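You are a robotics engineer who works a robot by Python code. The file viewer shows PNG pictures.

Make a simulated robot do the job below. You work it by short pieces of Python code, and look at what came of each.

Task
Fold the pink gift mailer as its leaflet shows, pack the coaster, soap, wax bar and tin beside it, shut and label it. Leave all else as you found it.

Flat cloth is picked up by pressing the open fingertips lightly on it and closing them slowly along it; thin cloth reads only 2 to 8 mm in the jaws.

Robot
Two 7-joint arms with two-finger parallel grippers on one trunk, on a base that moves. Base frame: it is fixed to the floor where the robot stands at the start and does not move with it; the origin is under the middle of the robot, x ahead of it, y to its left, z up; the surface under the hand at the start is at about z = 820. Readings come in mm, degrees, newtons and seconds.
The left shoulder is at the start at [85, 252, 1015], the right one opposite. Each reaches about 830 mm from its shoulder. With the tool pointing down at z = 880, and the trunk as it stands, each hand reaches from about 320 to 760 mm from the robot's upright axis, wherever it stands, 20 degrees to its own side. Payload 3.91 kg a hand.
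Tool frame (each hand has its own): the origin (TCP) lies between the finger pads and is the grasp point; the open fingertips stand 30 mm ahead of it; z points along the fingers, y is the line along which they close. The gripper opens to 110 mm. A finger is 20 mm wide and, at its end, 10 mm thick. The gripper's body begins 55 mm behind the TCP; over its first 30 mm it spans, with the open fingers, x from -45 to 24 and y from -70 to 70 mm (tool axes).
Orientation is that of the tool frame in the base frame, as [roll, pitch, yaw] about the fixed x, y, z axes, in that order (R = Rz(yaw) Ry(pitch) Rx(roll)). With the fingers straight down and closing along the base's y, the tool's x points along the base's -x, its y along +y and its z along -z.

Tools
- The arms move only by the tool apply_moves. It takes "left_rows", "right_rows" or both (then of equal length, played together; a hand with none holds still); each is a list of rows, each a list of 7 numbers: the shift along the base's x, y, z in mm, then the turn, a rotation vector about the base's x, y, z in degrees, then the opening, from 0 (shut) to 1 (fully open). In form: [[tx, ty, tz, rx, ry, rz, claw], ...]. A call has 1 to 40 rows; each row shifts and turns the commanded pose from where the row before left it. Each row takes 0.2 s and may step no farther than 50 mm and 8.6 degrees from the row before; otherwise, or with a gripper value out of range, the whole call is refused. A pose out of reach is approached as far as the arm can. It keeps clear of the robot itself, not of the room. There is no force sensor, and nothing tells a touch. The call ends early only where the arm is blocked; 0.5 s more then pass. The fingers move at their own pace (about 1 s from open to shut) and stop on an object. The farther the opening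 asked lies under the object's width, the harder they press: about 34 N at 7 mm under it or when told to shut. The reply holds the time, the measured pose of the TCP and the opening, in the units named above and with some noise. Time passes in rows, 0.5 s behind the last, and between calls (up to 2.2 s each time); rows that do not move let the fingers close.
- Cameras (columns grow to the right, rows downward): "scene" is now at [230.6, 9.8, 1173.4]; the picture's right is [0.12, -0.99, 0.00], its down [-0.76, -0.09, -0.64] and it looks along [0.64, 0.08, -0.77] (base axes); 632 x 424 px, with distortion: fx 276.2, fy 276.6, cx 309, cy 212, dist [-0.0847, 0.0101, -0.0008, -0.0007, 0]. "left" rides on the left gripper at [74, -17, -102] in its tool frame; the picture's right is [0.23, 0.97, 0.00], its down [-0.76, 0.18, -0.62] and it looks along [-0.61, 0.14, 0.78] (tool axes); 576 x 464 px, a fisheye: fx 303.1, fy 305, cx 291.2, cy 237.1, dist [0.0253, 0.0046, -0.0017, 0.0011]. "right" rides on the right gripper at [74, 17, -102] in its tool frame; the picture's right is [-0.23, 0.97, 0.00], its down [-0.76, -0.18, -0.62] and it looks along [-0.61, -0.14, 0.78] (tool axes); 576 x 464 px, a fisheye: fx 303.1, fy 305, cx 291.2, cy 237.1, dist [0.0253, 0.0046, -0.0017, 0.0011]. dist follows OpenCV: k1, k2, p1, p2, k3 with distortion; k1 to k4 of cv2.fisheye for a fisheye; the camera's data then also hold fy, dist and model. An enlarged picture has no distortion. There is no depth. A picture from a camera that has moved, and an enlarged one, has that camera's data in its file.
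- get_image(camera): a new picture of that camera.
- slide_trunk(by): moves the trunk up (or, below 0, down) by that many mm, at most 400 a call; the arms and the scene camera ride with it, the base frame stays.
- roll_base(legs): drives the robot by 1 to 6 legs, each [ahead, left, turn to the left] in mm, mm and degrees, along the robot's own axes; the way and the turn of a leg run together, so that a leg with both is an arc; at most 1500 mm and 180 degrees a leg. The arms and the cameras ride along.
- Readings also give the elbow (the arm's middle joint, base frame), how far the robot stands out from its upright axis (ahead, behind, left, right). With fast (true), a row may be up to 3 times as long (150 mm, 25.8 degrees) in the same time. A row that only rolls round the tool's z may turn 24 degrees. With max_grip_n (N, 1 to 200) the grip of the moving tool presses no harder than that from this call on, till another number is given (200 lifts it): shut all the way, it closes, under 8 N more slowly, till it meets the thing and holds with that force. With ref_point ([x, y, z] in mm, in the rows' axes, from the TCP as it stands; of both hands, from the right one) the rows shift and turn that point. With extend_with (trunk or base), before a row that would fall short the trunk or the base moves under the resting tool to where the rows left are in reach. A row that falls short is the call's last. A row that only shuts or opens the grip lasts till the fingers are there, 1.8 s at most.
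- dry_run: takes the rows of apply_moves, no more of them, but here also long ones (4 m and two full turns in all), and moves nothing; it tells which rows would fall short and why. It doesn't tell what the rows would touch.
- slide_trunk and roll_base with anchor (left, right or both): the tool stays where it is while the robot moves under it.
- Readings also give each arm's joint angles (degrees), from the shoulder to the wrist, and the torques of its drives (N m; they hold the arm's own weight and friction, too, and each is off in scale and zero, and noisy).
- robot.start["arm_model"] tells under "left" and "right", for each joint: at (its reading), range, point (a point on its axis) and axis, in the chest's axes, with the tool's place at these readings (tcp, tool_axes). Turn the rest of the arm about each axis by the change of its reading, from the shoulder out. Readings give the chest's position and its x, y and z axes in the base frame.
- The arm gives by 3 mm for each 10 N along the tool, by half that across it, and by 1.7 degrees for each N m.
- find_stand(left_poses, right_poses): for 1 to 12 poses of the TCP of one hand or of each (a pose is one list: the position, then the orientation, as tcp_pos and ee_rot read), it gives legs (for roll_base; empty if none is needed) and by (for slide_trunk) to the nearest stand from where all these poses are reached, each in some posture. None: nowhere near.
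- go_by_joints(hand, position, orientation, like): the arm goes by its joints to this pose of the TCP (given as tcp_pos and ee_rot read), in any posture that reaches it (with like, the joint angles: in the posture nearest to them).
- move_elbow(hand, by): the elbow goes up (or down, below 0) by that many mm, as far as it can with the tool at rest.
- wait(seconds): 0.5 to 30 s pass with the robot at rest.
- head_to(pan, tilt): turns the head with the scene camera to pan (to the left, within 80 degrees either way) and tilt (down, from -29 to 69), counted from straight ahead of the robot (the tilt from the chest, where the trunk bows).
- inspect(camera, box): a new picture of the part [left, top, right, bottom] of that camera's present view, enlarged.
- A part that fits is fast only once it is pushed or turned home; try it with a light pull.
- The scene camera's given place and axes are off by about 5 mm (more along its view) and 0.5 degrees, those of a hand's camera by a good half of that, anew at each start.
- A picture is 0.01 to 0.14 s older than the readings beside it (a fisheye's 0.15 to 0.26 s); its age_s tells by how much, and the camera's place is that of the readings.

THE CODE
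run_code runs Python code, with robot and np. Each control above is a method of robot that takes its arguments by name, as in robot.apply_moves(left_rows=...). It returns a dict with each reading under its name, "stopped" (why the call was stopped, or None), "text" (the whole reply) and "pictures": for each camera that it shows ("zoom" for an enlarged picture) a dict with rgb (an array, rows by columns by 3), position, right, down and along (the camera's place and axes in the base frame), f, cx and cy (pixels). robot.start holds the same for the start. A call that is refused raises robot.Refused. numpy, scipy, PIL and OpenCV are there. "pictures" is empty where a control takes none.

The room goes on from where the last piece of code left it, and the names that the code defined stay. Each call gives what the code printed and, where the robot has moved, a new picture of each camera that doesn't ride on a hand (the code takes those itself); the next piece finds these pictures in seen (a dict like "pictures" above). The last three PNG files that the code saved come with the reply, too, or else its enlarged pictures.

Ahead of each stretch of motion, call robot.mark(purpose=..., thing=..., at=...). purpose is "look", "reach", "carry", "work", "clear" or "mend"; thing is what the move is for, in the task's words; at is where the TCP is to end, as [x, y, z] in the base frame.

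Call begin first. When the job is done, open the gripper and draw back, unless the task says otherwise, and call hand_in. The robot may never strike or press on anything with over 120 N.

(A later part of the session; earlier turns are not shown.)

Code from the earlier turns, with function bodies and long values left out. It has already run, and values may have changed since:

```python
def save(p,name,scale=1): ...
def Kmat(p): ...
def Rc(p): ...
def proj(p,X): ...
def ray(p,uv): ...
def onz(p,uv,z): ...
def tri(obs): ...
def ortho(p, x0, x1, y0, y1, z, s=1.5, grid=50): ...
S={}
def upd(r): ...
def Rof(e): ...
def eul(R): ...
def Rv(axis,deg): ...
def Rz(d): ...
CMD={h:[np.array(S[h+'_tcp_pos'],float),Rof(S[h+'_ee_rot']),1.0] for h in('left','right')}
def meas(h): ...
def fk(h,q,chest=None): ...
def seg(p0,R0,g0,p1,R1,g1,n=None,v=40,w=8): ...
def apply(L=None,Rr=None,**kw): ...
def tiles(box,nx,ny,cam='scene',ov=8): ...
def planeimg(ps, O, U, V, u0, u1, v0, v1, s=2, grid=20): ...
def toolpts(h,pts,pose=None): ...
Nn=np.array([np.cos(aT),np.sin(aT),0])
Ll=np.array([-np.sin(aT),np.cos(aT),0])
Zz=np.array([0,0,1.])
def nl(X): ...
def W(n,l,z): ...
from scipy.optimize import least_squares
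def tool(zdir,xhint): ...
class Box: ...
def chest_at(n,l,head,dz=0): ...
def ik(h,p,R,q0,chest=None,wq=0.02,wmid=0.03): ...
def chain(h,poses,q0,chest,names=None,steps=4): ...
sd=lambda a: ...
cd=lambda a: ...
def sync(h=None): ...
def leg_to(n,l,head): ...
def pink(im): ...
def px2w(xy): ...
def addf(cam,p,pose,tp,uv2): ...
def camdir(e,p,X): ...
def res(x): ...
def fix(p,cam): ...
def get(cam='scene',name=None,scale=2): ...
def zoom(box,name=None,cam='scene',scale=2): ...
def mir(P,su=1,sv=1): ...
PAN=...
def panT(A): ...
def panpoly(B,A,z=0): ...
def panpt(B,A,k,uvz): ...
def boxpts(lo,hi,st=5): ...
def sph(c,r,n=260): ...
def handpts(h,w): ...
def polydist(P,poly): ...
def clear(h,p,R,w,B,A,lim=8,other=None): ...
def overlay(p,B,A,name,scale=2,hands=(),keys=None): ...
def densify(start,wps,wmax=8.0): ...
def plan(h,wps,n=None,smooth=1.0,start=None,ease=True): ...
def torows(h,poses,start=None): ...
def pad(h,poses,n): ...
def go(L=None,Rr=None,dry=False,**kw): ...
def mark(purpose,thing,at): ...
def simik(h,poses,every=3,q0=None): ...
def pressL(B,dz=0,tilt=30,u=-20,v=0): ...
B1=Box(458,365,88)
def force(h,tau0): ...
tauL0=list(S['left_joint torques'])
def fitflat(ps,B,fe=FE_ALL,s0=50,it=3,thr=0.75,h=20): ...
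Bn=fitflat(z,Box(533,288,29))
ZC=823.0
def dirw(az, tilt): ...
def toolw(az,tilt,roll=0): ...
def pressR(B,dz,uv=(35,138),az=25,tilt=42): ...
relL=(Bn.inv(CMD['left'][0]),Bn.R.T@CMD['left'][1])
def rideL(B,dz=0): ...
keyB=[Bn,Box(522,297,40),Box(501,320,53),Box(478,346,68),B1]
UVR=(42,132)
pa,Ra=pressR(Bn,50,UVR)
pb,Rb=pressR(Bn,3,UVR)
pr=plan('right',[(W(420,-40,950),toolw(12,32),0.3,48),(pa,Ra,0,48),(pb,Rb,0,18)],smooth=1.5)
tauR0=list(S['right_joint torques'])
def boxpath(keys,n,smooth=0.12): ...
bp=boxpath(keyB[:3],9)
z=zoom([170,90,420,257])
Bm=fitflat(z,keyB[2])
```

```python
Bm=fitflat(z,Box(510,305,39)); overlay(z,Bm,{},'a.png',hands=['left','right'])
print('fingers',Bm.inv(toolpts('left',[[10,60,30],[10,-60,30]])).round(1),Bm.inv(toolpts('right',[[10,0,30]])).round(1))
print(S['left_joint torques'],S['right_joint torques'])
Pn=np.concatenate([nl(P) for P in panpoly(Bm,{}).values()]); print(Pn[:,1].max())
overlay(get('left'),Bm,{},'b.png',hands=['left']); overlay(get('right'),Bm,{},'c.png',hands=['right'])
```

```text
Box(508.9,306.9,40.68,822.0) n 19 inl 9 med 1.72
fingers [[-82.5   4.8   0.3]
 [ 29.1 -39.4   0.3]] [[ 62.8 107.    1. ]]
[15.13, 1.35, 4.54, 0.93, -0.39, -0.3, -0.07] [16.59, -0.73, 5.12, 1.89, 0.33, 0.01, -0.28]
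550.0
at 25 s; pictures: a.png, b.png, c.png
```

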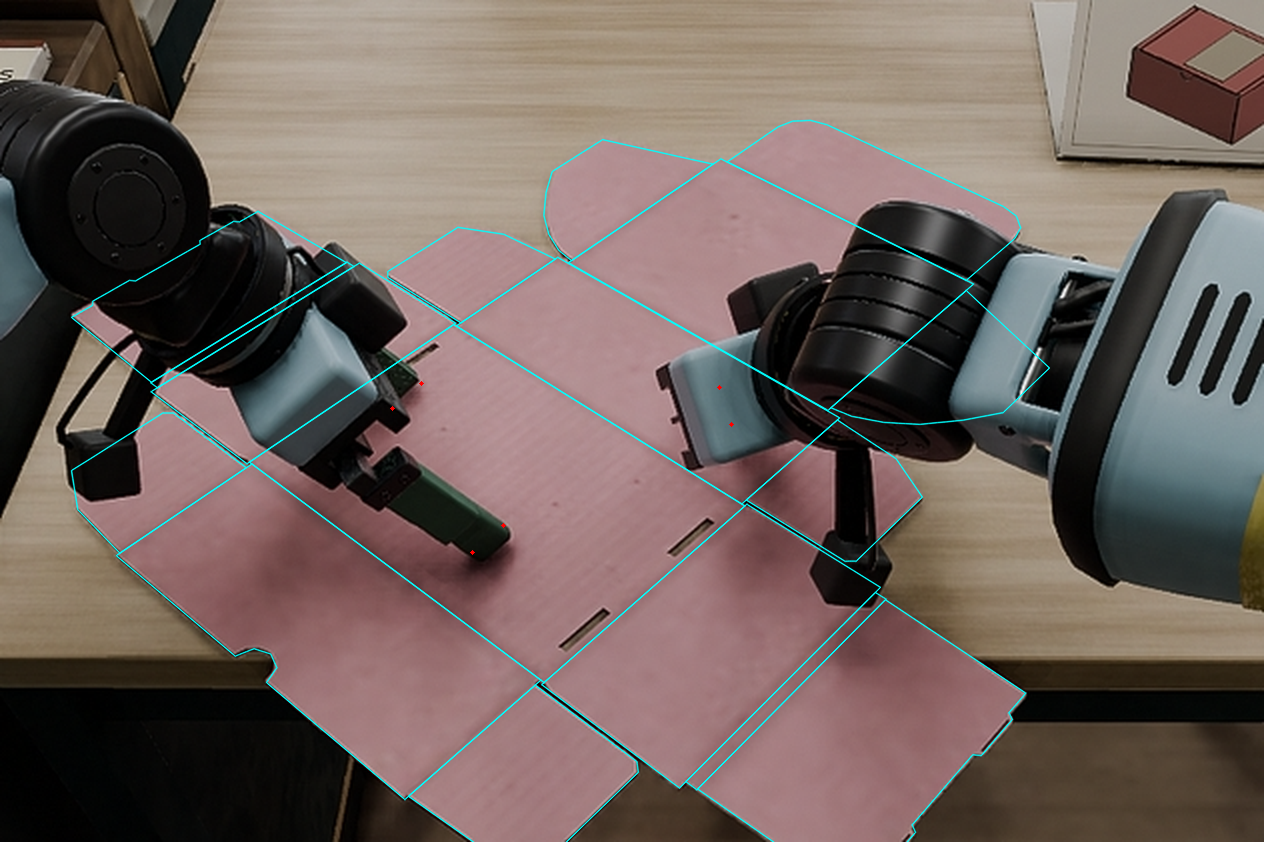

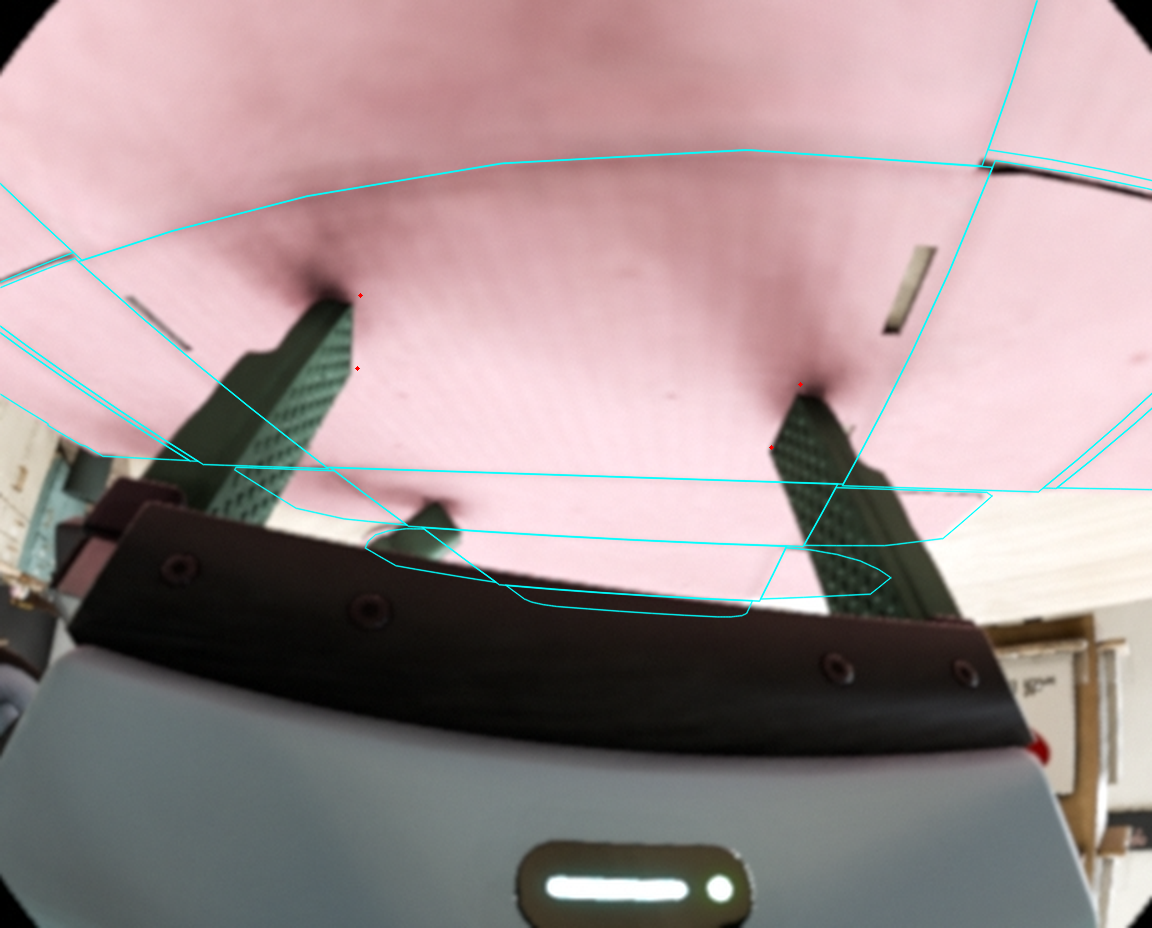

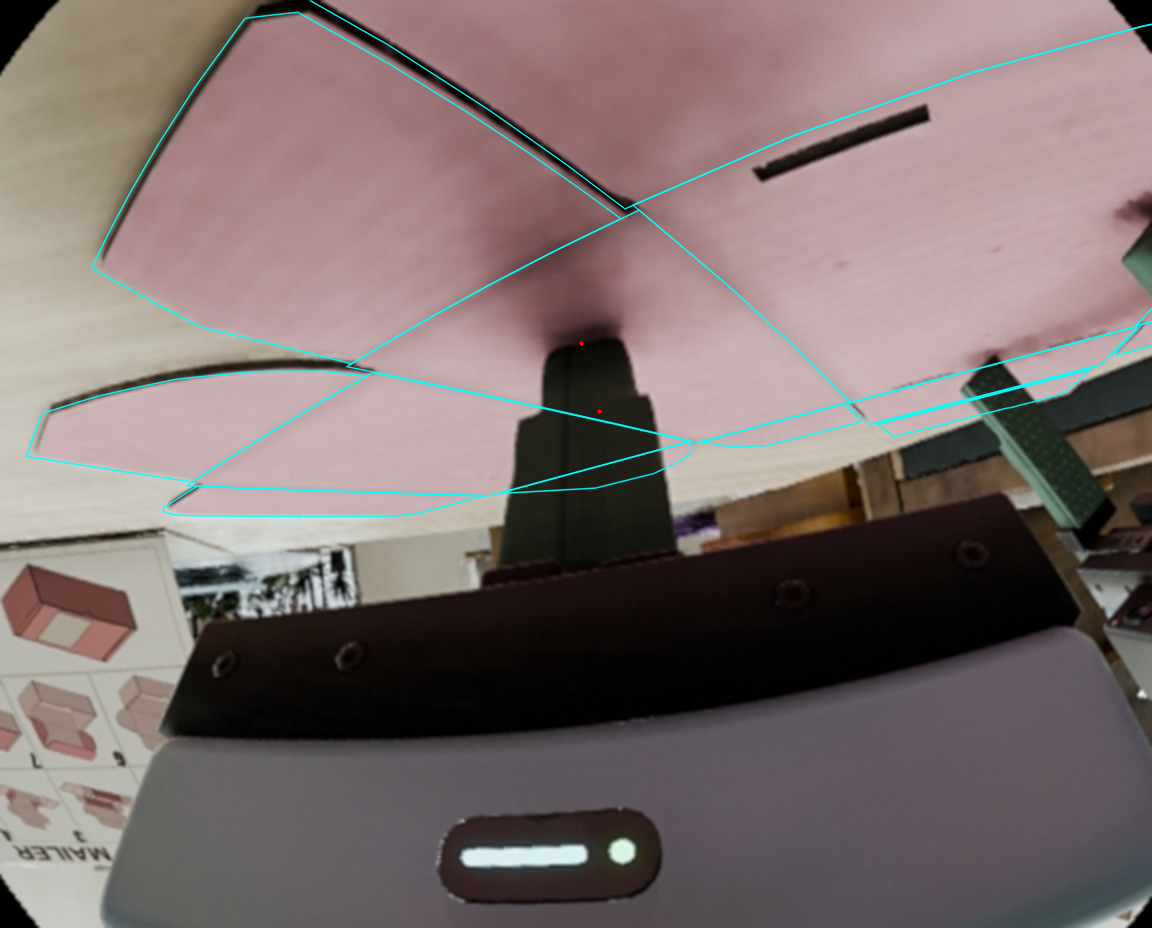

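```python
def box_from_pivot(pn,pl_,phi,piv=(-82.5,4.8)):
    b=Box(0,0,phi); off=nl(b.d(*piv,0))[0]; return Box(pn-off[0],pl_-off[1],phi)
pv=nl(Bm.p(-82.5,4.8,0))[0]; print(pv)
PIV=np.array([10,60,30.])
def poseLpiv(pn,pl_,phiL,dz):
    R=Box(0,0,phiL).R@tool((0,sd(30),-cd(30)),(0,-1,0)); return W(pn,pl_,ZC+dz)-R@PIV,R
print(nl(CMD['left'][0]+CMD['left'][1]@PIV))
pc=nl(CMD['left'][0]+CMD['left'][1]@PIV)[0]
UVR=(62.8,107); n=10; Lp=[];Rp=[]
ease=lambda s: s*s*(3-2*s)
for i in range(1,n+1):
    s=ease(i/n); k=min(1,i/2)
    B=box_from_pivot(pv[0]-33*s,pv[1],Bm.phi+(60-Bm.phi)*s)
    Lp.append((*poseLpiv(pc[0]-33*s,pc[1],62.47+6*s,-4+1.7*k),1))
    p,R=pressR(B,-4.5-1.5*k,UVR); p[:2]+=(CMD['right'][0]-pressR(Bm,-4.5,UVR)[0])[:2]; Rp.append((p,R,0))
Bt=B; print(Bt,nl(Bt.p(*UVR,0)),np.round(torows('left',Lp)[0],2),np.round(torows('right',Rp)[0],2))
r=go(L=Lp,Rr=Rp)
z=zoom([170,100,420,290]); Bm=fitflat(z,Box(Bt.n+3,Bt.l-4,Bt.phi-3),s0=70); overlay(z,Bm,{},'a.png',hands=['left','right'])
print('fingers',Bm.inv(toolpts('left',[[10,60,30],[10,-60,30]])).round(1),Bm.inv(toolpts('right',[[10,0,30]])).round(1))
```

```text
[566.3 366.3 822. ]
[[566.4 367.7 819. ]]
Box(459.5,329.2,60.00,822.0) [[458.6 205.1 822. ]] [-0.86  0.5   0.85 -0.    0.   -0.17  1.  ] [-2.38  1.14 -0.75 -0.    0.    0.    0.  ]
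left tcp [576.1 139.3 852.7] rot [180.0, 30.2, 88.8] w 110.1 err [ 1.7 -0.6  1. ] 0.2 q [96.0, 34.2, -79.4, 78.0, 88.7, -58.8, -30.0]
right tcp [489.    9.  851.7] rot [-179.7, 42.5, -177.8] w 0.0 err [ 1.5 -2.6  5.7] 0.6 q [95.5, 22.8, -89.8, 95.7, 33.6, -59.0, 61.1]
Box(449.3,321.2,54.88,822.0) n 3 inl 1 med 4.06
fingers [[-97.1  11.4  -0.3]
 [ 19.6 -16.7  -0.3]] [[ 60.  102.2   0.8]]
at 28 s; pictures: scene, a.png
```

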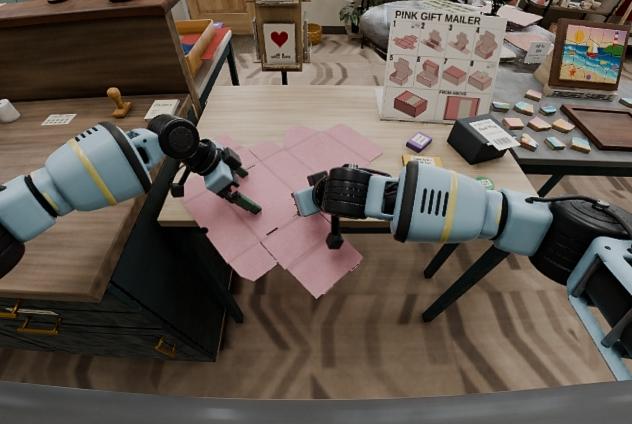

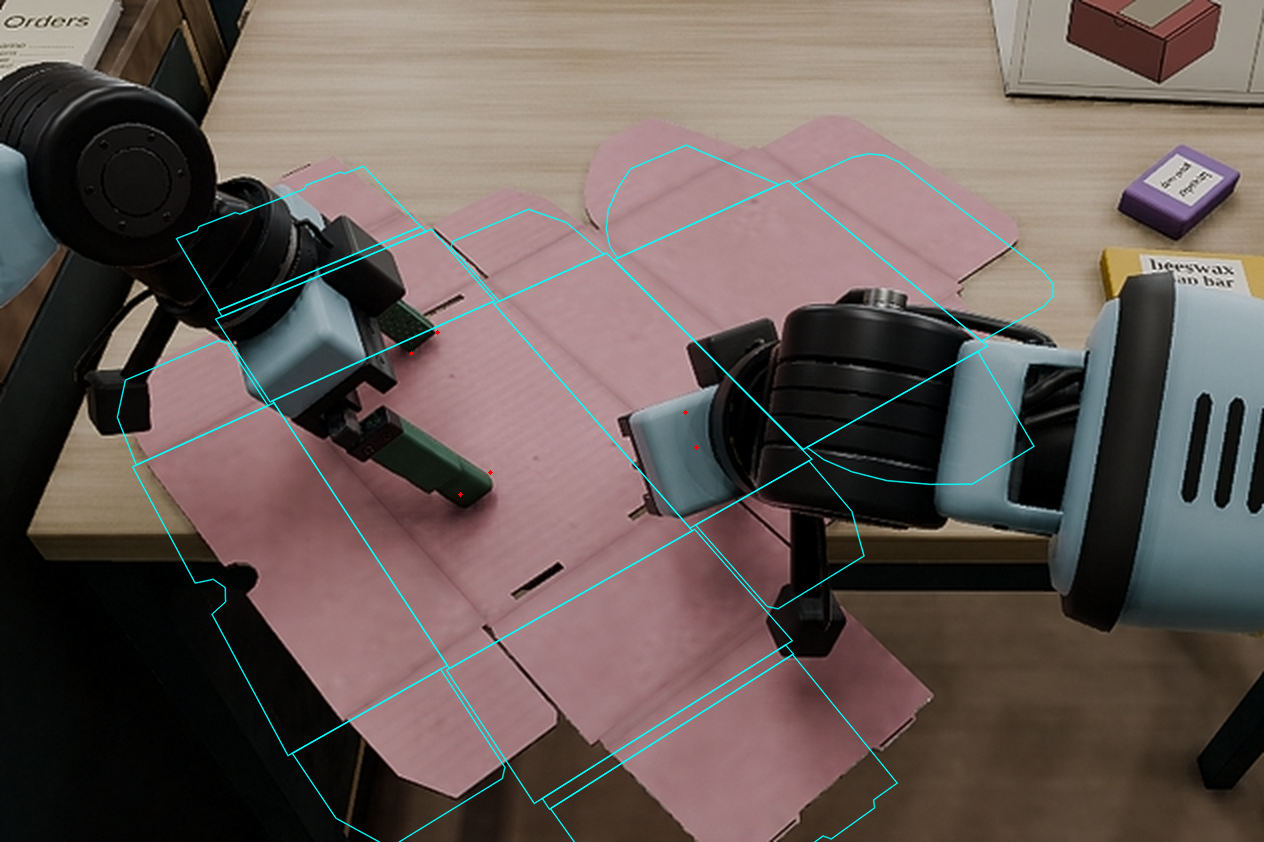

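```python
def fitpts(obs,B,A,free=(),freeB=True,sc=2):
    # obs: (pic,panel,(u,v),(px,py))
    def unpack(x):
        Bx=Box(*x[:3],B.z) if freeB else B; Ax=dict(A); Ax.update(zip(free,x[3:])); return Bx,Ax
    def f(x):
        Bx,Ax=unpack(x); out=[]
        for p,k,uv,px in obs:
            X=panpt(Bx,Ax,k,(*uv,0)); d=ray(p,(np.array(px)+0.5)/sc-0.5)[0]; c=X-p['position']; out+=list(c-d*(c@d))
        return np.r_[out,0.002*(x-x0)]
    x0=np.r_[B.n,B.l,B.phi,[A.get(k,0) for k in free]]
    o=least_squares(f,x0,loss='soft_l1'); Bx,Ax=unpack(o.x)
    print(Bx,{k:round(float(v),1) for k,v in Ax.items()},'res',np.linalg.norm(f(o.x)[:3*len(obs)].reshape(-1,3),axis=1).round(1)); return Bx,Ax
Bm,_=fitpts([(z,'base',(266,63.5),(932,697)),(z,'base',(165,-130),(455,797)),(z,'base',(102,-70),(486,628)),(z,'base',(-102,71),(487,277)),(z,'base',(93,283),(960,293))],Bm,{})
Bm=fitflat(z,Bm,s0=16); overlay(z,Bm,{},'a.png',hands=['left','right'])
print('fingers',Bm.inv(toolpts('left',[[10,60,30],[10,-60,30]])).round(1),Bm.inv(toolpts('right',[[10,0,30]])).round(1))
```

```text
Box(470.7,317.0,49.38,822.0) {} res [0.1 1.1 0.6 0.5 3.8]
Box(470.7,317.3,49.04,822.0) n 18 inl 13 med 0.91
fingers [[-81.8   4.2  -0.3]
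 [ 31.4 -35.6  -0.3]] [[83.6 78.6  0.8]]
at 28 s; pictures: a.png
```

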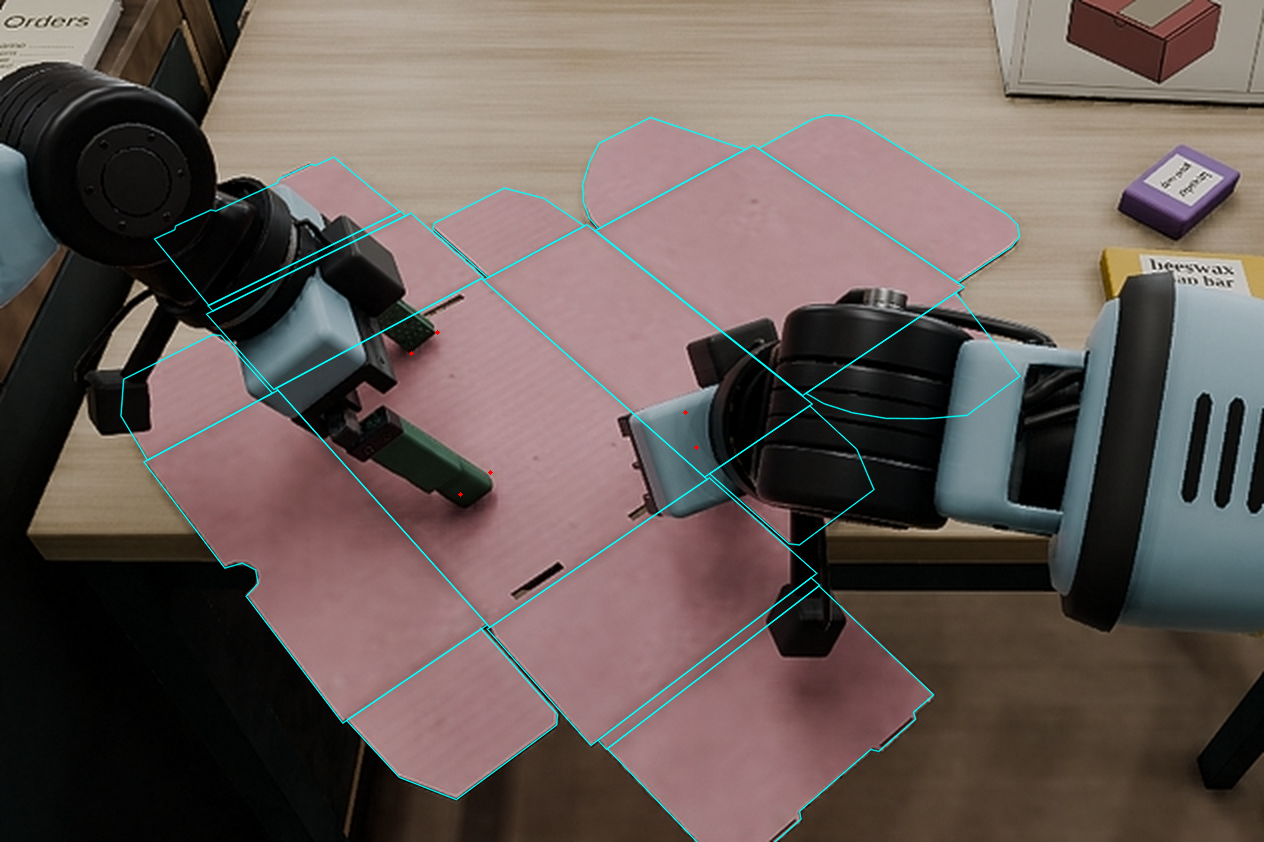

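```python
pv=nl(Bm.p(-81.8,4.2,0))[0]; pc=nl(CMD['left'][0]+CMD['left'][1]@PIV)[0]; print(pv,pc)
def tipR(B,uvz,az,tilt,roll=0):
    R=toolw(az,tilt,roll); return B.p(uvz)-30*R[:,2],R
def edge_push(B,az,tilt,u=205,gap=0):
    p,R=tipR(B,(u,80,-14),az,tilt); Q=B.inv(p+np.r_[handpts('right',0)['f+'],handpts('right',0)['f-']]@R.T); Q=Q[np.abs(Q[:,2]+1)<2.5]
    return p+B.V*(65.5+gap-Q[:,1].min()),R
pA,RA=edge_push(Bm,32,14,gap=8)
p0,R0,_=CMD['right']
pr=plan('right',[(p0+Zz*30,R0,0,25),(pA+Zz*42,RA,0,40),(pA,RA,0,22)],smooth=1.0)
n=13; Lp=[];Rp=[]
for i in range(1,n+1):
    s=ease(i/n); B=box_from_pivot(pv[0],pv[1],Bm.phi+(87-Bm.phi)*s,(-81.8,4.2))
    Lp.append((*poseLpiv(pc[0],pc[1],68.47+(87-68.47)*s,-3),1))
    Rp.append((*edge_push(B,32-25*s,14-4*s,gap=max(0,8-4*i)),0))
Bt=B; print(Bt)
print([clear('right',p,R,0,Bm,{},lim=7) for p,R,g in pr])
print(clear('right',*Rp[-1][:2],0,Bt,{},lim=20,other=('left',*Lp[-1][:2],110)), clear('left',*Lp[-1][:2],110,Bt,{},lim=30))
t=go(L=pad('left',[],len(pr))+Lp,Rr=pr+Rp,dry=True); q=simik('right',pr+Rp,every=4)
```

```text
[535.2 367.7 822. ] [533.4 367.7 820.7]
Box(453.3,367.6,87.00,822.0)
[{'f+:base': 1.9, 'f+:K': 1.9, 'f+:table': 3.6, 'f-:base': 6.8, 'f-:K': 1.9, 'f-:table': 3.6}, {}, {}, {}, {}, {}, {}, {}, {'f+:iR': 6.5}]
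{'f+:oR': 14.1, 'f+:rR': 8.6, 'f+:iR': 0.0, 'f-:oR': 14.7, 'f-:rR': 12.0, 'f-:iR': 9.7} {'f+:base': 0.0, 'f+:oL': 18.0, 'f+:table': -0.3, 'f+:apron': 25.0, 'f-:base': 0.0, 'f-:table': -0.3, 'f-:apron': 25.8}
22 rows: every row is in reach
0 [ 95.  23. -89.  96.  34. -60.  60.] err 0.0 0.0 elbow [ 217. -139. 1030.] wrist [330. 146. 994.]
4 [100.  31. -86. 105.  61. -74.  45.] err 0.0 0.0 elbow [ 210. -182. 1065.] wrist [ 326.  103. 1055.]
8 [ 99.  32. -89. 103.  64. -75.  41.] err 0.0 0.0 elbow [ 203. -191. 1055.] wrist [ 327.   90. 1022.]
12 [ 98.  28. -91. 109.  61. -79.  56.] err 0.0 0.0 elbow [ 213. -168. 1050.] wrist [ 287.  131. 1022.]
16 [100.  15. -95. 109.  61. -85.  81.] err 0.0 0.0 elbow [ 235.  -97. 1051.] wrist [ 236.  211. 1024.]
20 [102.   4. -98. 103.  65. -85.  94.] err 0.0 0.0 elbow [ 243.  -32. 1062.] wrist [ 216.  273. 1025.]
21 [103.   3. -99. 103.  65. -85.  95.] err 0.0 0.0 elbow [ 244.  -28. 1064.] wrist [ 215.  276. 1025.]
at 28 s; pictures: scene
```

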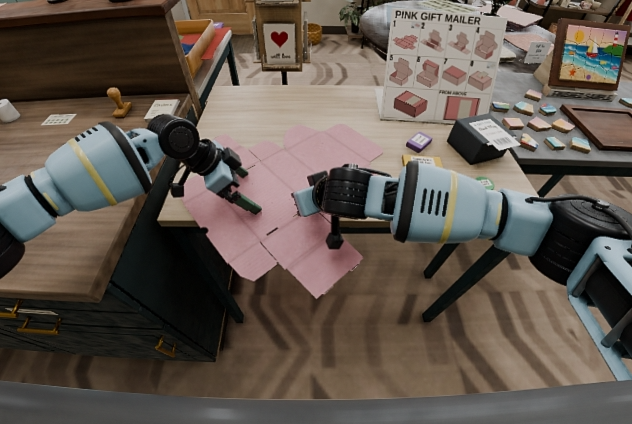

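```python
mark("reach","pink gift mailer, edge of the right side wall",pA)
r=go(Rr=pr)
mark("work","pink gift mailer: swing its back wall over the table edge",Rp[-1][0])
r=go(L=Lp,Rr=Rp)
z=zoom([170,110,420,330]); overlay(z,Bt,{},'a.png',hands=['left','right'])
zl=get('left'); overlay(zl,Bt,{},'b.png',hands=['left'])
```

```text
left tcp [575.9 139.3 852.7] rot [180.0, 30.2, 88.7] w 110.1 err [ 1.5 -0.6  1. ] 0.2 q [96.2, 34.2, -79.4, 78.2, 88.6, -58.8, -29.8]
right tcp [382.  -36.  836.7] rot [179.9, 13.6, -171.0] w 0.0 err [ 0.4  0.2 -0.4] 0.4 q [100.6, 32.1, -91.3, 103.4, 65.8, -73.5, 42.1]
left tcp [580.7 159.1 853.9] rot [180.0, 30.2, 70.0] w 110.2 err [0.8 0.5 2.9] 0.3 q [95.6, 32.6, -76.1, 69.4, 98.1, -68.5, -57.3]
right tcp [335.8 162.9 837. ] rot [-180.0, 9.9, 163.9] w 0.0 err [-0.9  0.4 -0.5] 0.3 q [95.4, 4.1, -91.4, 103.1, 59.3, -92.2, 91.6]
at 33 s; pictures: scene, a.png, b.png
```

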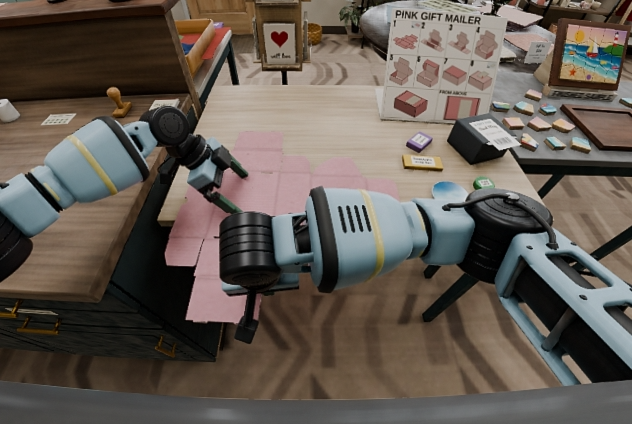

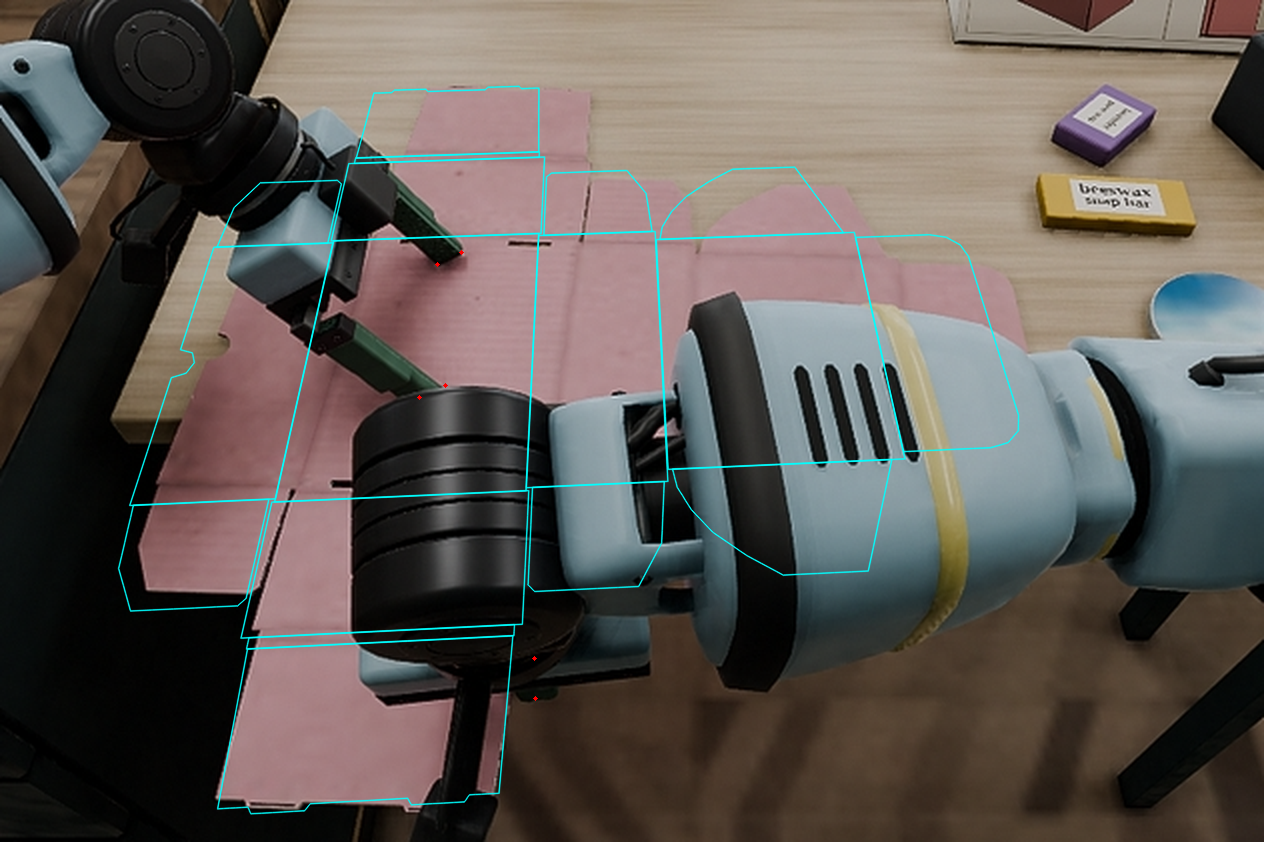

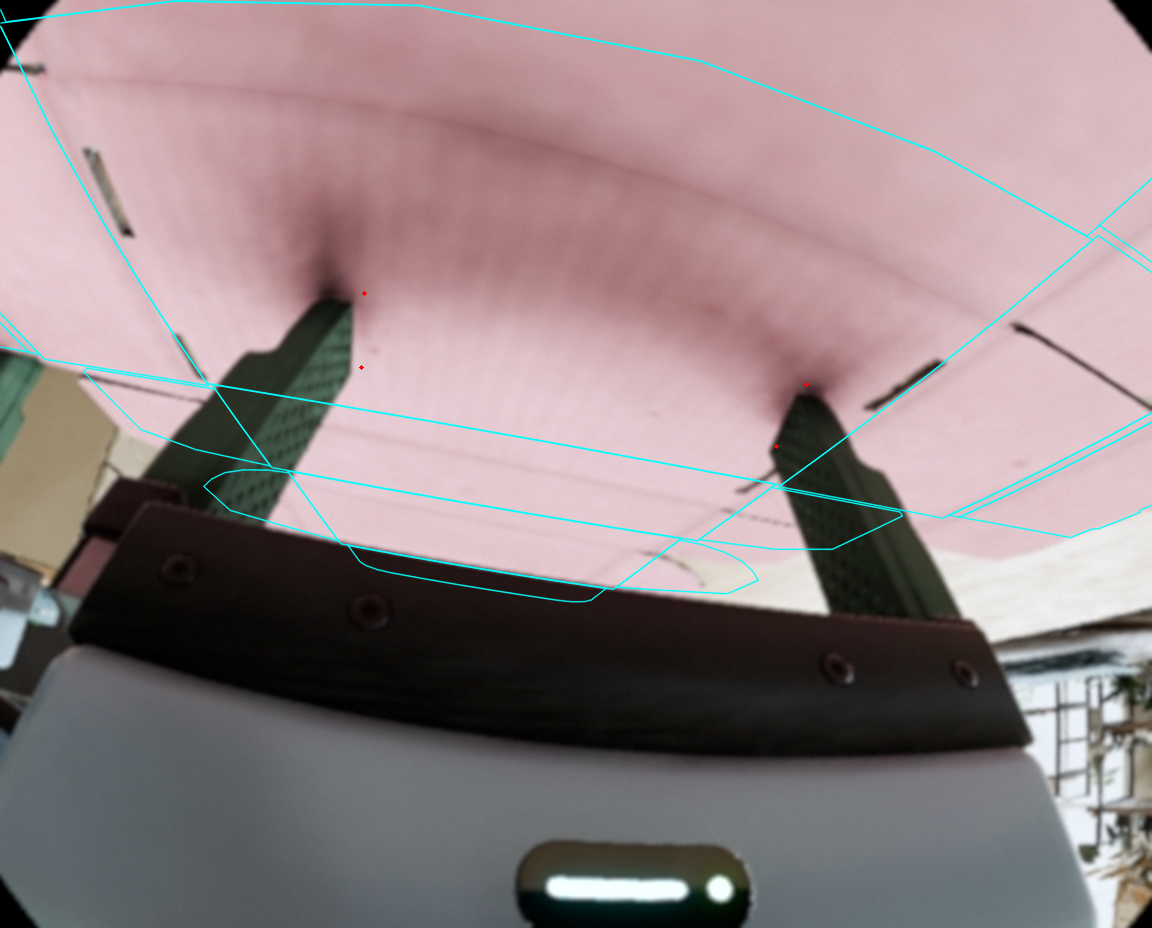

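```python
Bm,_=fitpts([(z,'base',(-102,71),(582,240)),(z,'base',(102,-70),(292,490)),(z,'base',(165,-130),(147,590)),(z,'base',(-162.5,251),(847,187)),(z,'base',(-266,63.5),(590,91))],Bt,{})
Bm=fitflat(z,Bm,s0=16); overlay(z,Bm,{},'a.png',hands=['left','right'])
print('fingers',Bm.inv(toolpts('left',[[10,60,30],[10,-60,30]])).round(1),Bm.inv(toolpts('right',[[10,0,30]])).round(1))
Pn=np.concatenate([nl(P) for P in panpoly(Bm,{}).values()]); print(Pn[:,1].min())
FPTS={h:np.r_[handpts(h,0)['f+'],handpts(h,0)['f-']] for h in('left','right')}
def touch(B,A,k,uv,R,gap=0,side=-1,h='right',w=0,center=(0,0,24),region=None,pts=None):
    # fingertip against panel k at its flat coordinates uv, on the outer (-1) or inner (+1) face
    Rk,tk=panT(A)[k]; Rw=B.R@Rk; O=B.p(tk)
    p=O+Rw@np.array([*uv,0.])-R@np.array(center,float)
    Q=pts if pts is not None else np.r_[handpts(h,w)['f+'],handpts(h,w)['f-']]
    Lc=(p+Q@R.T-O)@Rw; m=polydist(Lc[:,:2],region or PAN[k][3])<0.5
    sh=(-1.8-gap-Lc[m,2].max()) if side<0 else (gap-Lc[m,2].min())
    return p+Rw[:,2]*sh,R
def kpose(B,th,gap=0):
    s=np.clip(th/110,0,1); R=toolw(30+2*s,97-36*s)
    return touch(B,{'K':th},'K',(92-4*s,131),R,gap)
for th in(0,15,30,45,60,75,90,105,120):
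    p,R=kpose(Bm,th); print(th,Bm.inv(p+30*R[:,2]).round(0),clear('right',p,R,0,Bm,{'K':th},lim=10,other=('left',*meas('left'),110)),clear('left',*meas('left'),110,Bm,{'K':th},lim=12))
```

```text
Box(453.6,348.7,92.01,822.0) {} res [0.1 0.8 0.4 2.6 1.9]
Box(453.1,349.6,91.84,822.0) n 15 inl 12 med 0.97
fingers [[-80.2 -21.2   0.9]
 [ 39.4 -11.5   0.9]] [[209.   76.6 -16.3]]
-8.3
0 [ 87. 128. -12.] {'f+:K': 0.0, 'f+:eKR': 1.3, 'f-:K': 0.0, 'f-:lid': 4.8, 'f-:eKR': 2.0, 'f-:dR': 2.7, 'body:dR': 0.0} {'f+:base': 0.9, 'f+:table': 2.6, 'f-:base': 0.9, 'f-:table': 2.6}
15 [ 86. 129.   2.] {'f+:K': 0.0, 'f+:eKR': 1.9, 'f-:K': 2.2, 'f-:lid': 7.3, 'f-:eKR': 5.1, 'f-:dR': 8.3, 'body:dR': 0.0} {'f+:base': 0.9, 'f+:table': 2.6, 'f-:base': 0.9, 'f-:table': 2.6}
30 [ 86. 127.  17.] {'f+:K': 0.0, 'f+:eKR': 2.6, 'f-:K': 4.2, 'f-:eKR': 8.1, 'body:dR': 0.0} {'f+:base': 0.9, 'f+:table': 2.6, 'f-:base': 0.9, 'f-:table': 2.6}
45 [ 85. 121.  31.] {'f+:K': 0.0, 'f+:eKR': 3.8, 'f-:K': 6.0, 'body:dR': 2.8} {'f+:base': 0.9, 'f+:table': 2.6, 'f-:base': 0.9, 'f-:table': 2.6}
60 [ 85. 111.  43.] {'f+:K': 0.0, 'f+:eKR': 4.8, 'f-:K': 7.3, 'body:dR': 5.8} {'f+:base': 0.9, 'f+:table': 2.6, 'f-:base': 0.9, 'f-:table': 2.6}
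75 [84. 97. 53.] {'f+:K': 0.0, 'f+:eKR': 6.1, 'f-:K': 8.1} {'f+:base': 0.9, 'f+:table': 2.6, 'f-:base': 0.9, 'f-:table': 2.6}
90 [84. 80. 59.] {'f+:K': 0.0, 'f+:lid': 8.5, 'f+:eKR': 7.9, 'f-:K': 8.3} {'f+:base': 0.9, 'f+:table': 2.6, 'f-:base': 0.9, 'f-:table': 2.6}
105 [84. 62. 60.] {'f+:K': 0.0, 'f+:lid': 7.1, 'f+:eKR': 5.2, 'f+:dR': 9.4, 'f-:K': 8.0} {'f+:base': 0.9, 'f+:table': 2.6, 'f-:base': 0.9, 'f-:table': 2.6}
120 [84. 47. 57.] {'f+:K': 0.0, 'f+:lid': 6.8, 'f+:eKR': 5.2, 'f-:K': 7.2} {'f+:base': 0.9, 'f+:table': 2.6, 'f-:base': 0.9, 'f-:table': 2.6, 'wrist:tuck': 0.7}
at 33 s; pictures: a.png
```

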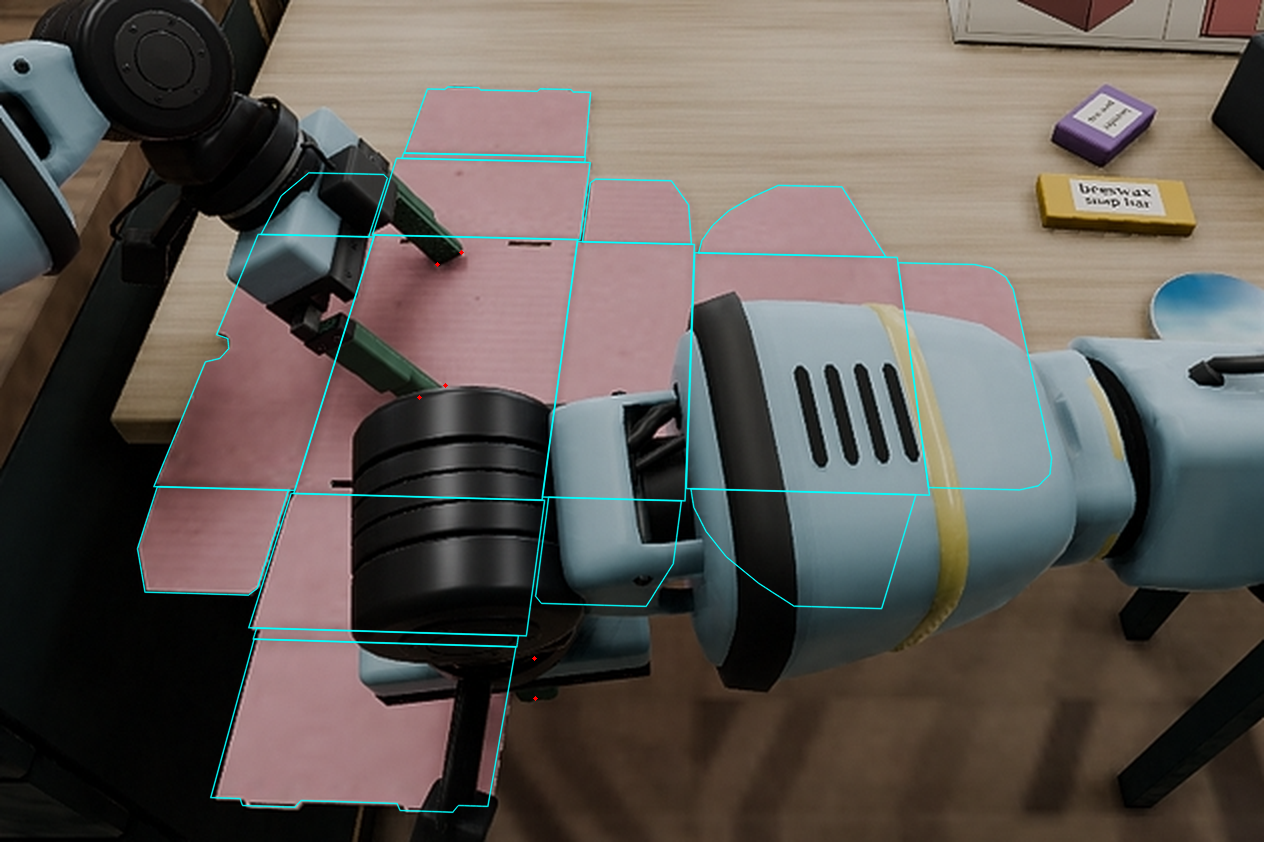

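```python
def kpose(B,th,gap=0):
    s=np.clip(th/110,0,1); R=toolw(24+6*s,98-36*s,RO*(1-s))
    return touch(B,{'K':th},'K',(94-6*s,128),R,gap)
for RO in(25,-25):
  for th in(0,15,30,45,75,105):
    p,R=kpose(Bm,th); c=clear('right',p,R,0,Bm,{'K':th},lim=12); print(RO,th,Bm.inv(p+30*R[:,2]).round(0),{k:v for k,v in c.items() if k[0]!='f'})
```

```text
25 0 [ 89. 125. -15.] {'body:dR': 1.5}
25 15 [ 88. 127.  -0.] {'body:dR': 0.3}
25 30 [ 87. 125.  15.] {'body:dR': 4.0}
25 45 [ 86. 119.  29.] {'body:dR': 5.6}
25 75 [85. 96. 51.] {}
25 105 [84. 63. 57.] {}
-25 0 [ 89. 125. -15.] {'body:dR': 0.2}
-25 15 [ 88. 127.   2.] {'body:dR': 0.0}
-25 30 [ 87. 124.  17.] {'body:dR': 5.5}
-25 45 [ 86. 119.  29.] {'body:dR': 3.7}
-25 75 [85. 97. 50.] {}
-25 105 [84. 63. 57.] {}
at 33 s; pictures: none, as the robot has not moved
```

```python
def kpose(B,th,gap=0):
    s=np.clip(th/110,0,1); R=toolw(18+12*s,100-38*s,20*(1-s))
    return touch(B,{'K':th},'K',(95-7*s,127),R,gap)
def tp(B,uvz,R): return B.p(uvz)-30*R[:,2],R
p0,R0,_=CMD['right']; pk,Rk=kpose(Bm,0,14)
wps=[(*tp(Bm,(205,100,-18),toolw(10,22,2)),0,40),(*tp(Bm,(185,128,-42),toolw(20,70,14)),0,40),(*tp(Bm,(150,130,-34),toolw(19,92,19)),0,40),(pk,Rk,0,25)]
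pr=plan('right',wps,smooth=1.2)
for p,R,g in pr: print(Bm.inv(p+30*R[:,2]).round(0),clear('right',p,R,0,Bm,{},lim=10))
up=plan('right',[(*kpose(Bm,th),0,12) for th in range(0,106,15)],start=pr[-1],smooth=0.7)
print([{k:v for k,v in clear('right',*kpose(Bm,th),0,Bm,{'K':th},lim=10).items() if k[0]!='f'} for th in range(0,106,15)])
t=go(Rr=pr+up,dry=True); q=simik('right',pr+up,every=4)
```

```text
[199.  79. -15.] {'f+:oR': 9.8, 'f+:rR': 4.6, 'f+:iR': 2.1}
[201.  88. -17.] {}
[202.  98. -20.] {}
[200. 105. -24.] {}
[197. 109. -28.] {}
[193. 113. -32.] {}
[190. 118. -35.] {}
[188. 122. -38.] {}
[183. 126. -40.] {}
[175. 128. -40.] {}
[164. 129. -37.] {}
[150. 129. -35.] {}
[132. 128. -32.] {}
[110. 127. -30.] {}
[ 95. 125. -29.] {}
[ 89. 125. -28.] {}
[{'body:dR': 9.7}, {'body:dR': 5.4}, {'body:dR': 8.5}, {'body:dR': 9.5}, {'body:dR': 8.3}, {}, {}, {}]
29 rows: every row is in reach
0 [ 98.   5. -94. 105.  59. -90.  94.] err 0.0 0.0 elbow [ 237.  -36. 1036.] wrist [ 207.  271. 1023.]
4 [  94.   12. -107.  122.   22.  -90.  109.] err 0.0 0.0 elbow [ 225.  -79. 1012.] wrist [122. 208. 966.]
8 [  71.   22. -106.  119.  -32.  -85.  106.] err 0.0 0.0 elbow [ 138. -138.  910.] wrist [ 74. 160. 864.]
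12 [ 55.  23. -93. 100. -70. -69. 124.] err 0.0 0.0 elbow [  75. -138.  864.] wrist [110. 155. 774.]
16 [ 52.  19. -83.  91. -80. -61. 131.] err 0.0 0.0 elbow [  65. -120.  853.] wrist [154. 161. 760.]
20 [ 52.  24. -76. 108. -58. -54. 102.] err 0.0 0.0 elbow [  64. -146.  861.] wrist [157. 148. 841.]
24 [ 60.  22. -75. 117. -26. -61.  74.] err 0.0 0.0 elbow [ 107. -138.  884.] wrist [173. 161. 924.]
28 [ 69.  17. -74. 115.  -5. -69.  59.] err 0.0 0.0 elbow [ 148. -106.  908.] wrist [196. 192. 975.]
at 33 s; pictures: scene
```

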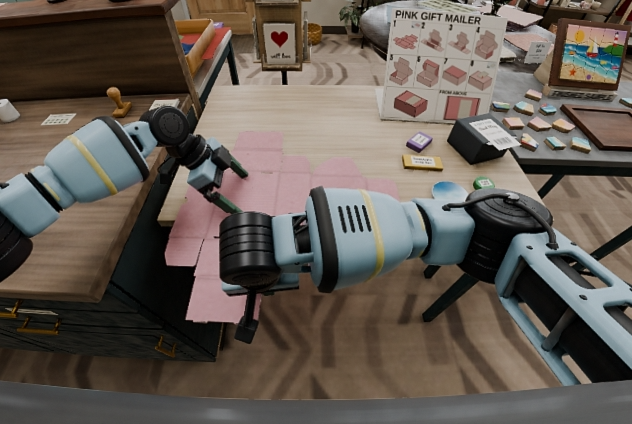

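```python
mark("reach","pink gift mailer, under the back wall",pk)
r=go(Rr=pr,L=plan('left',[(CMD['left'][0]-Zz*1.2,CMD['left'][1],1,1)]))
z0=zoom([170,110,420,330],'b.png')
mark("work","pink gift mailer: raise the back wall",kpose(Bm,105)[0])
r=go(Rr=plan('right',[(*kpose(Bm,th),0,12) for th in range(0,46,15)],smooth=0.7))
z=zoom([170,110,420,330]); overlay(z,Bm,{'K':45},'a.png',hands=['left','right'])
zl=get('left'); overlay(zl,Bm,{'K':45},'c.png',hands=['left'])
```

```text
left tcp [580.7 159.  853.7] rot [180.0, 30.2, 70.0] w 110.2 err [0.8 0.4 3.9] 0.3 q [95.6, 32.5, -76.0, 69.4, 98.1, -68.5, -57.3]
right tcp [391.3  73.3 788.3] rot [63.8, 67.6, 61.0] w 0.0 err [ 1.   0.4 -0.1] 0.5 q [79.7, 13.6, -120.7, 90.5, -55.8, -88.0, 143.0]
left tcp [580.8 158.9 858.9] rot [-179.8, 30.5, 70.8] w 110.2 err [0.9 0.3 9.1] 0.7 q [95.7, 32.5, -75.8, 69.1, 98.5, -68.6, -56.9]
right tcp [392.5  74.2 851.3] rot [117.8, 76.7, 117.3] w 0.0 err [-2.5 -0.7 -1.9] 0.6 q [92.7, 20.2, -118.6, 112.4, -34.1, -80.6, 123.1]
at 39 s; pictures: scene, b.png, a.png, c.png
```

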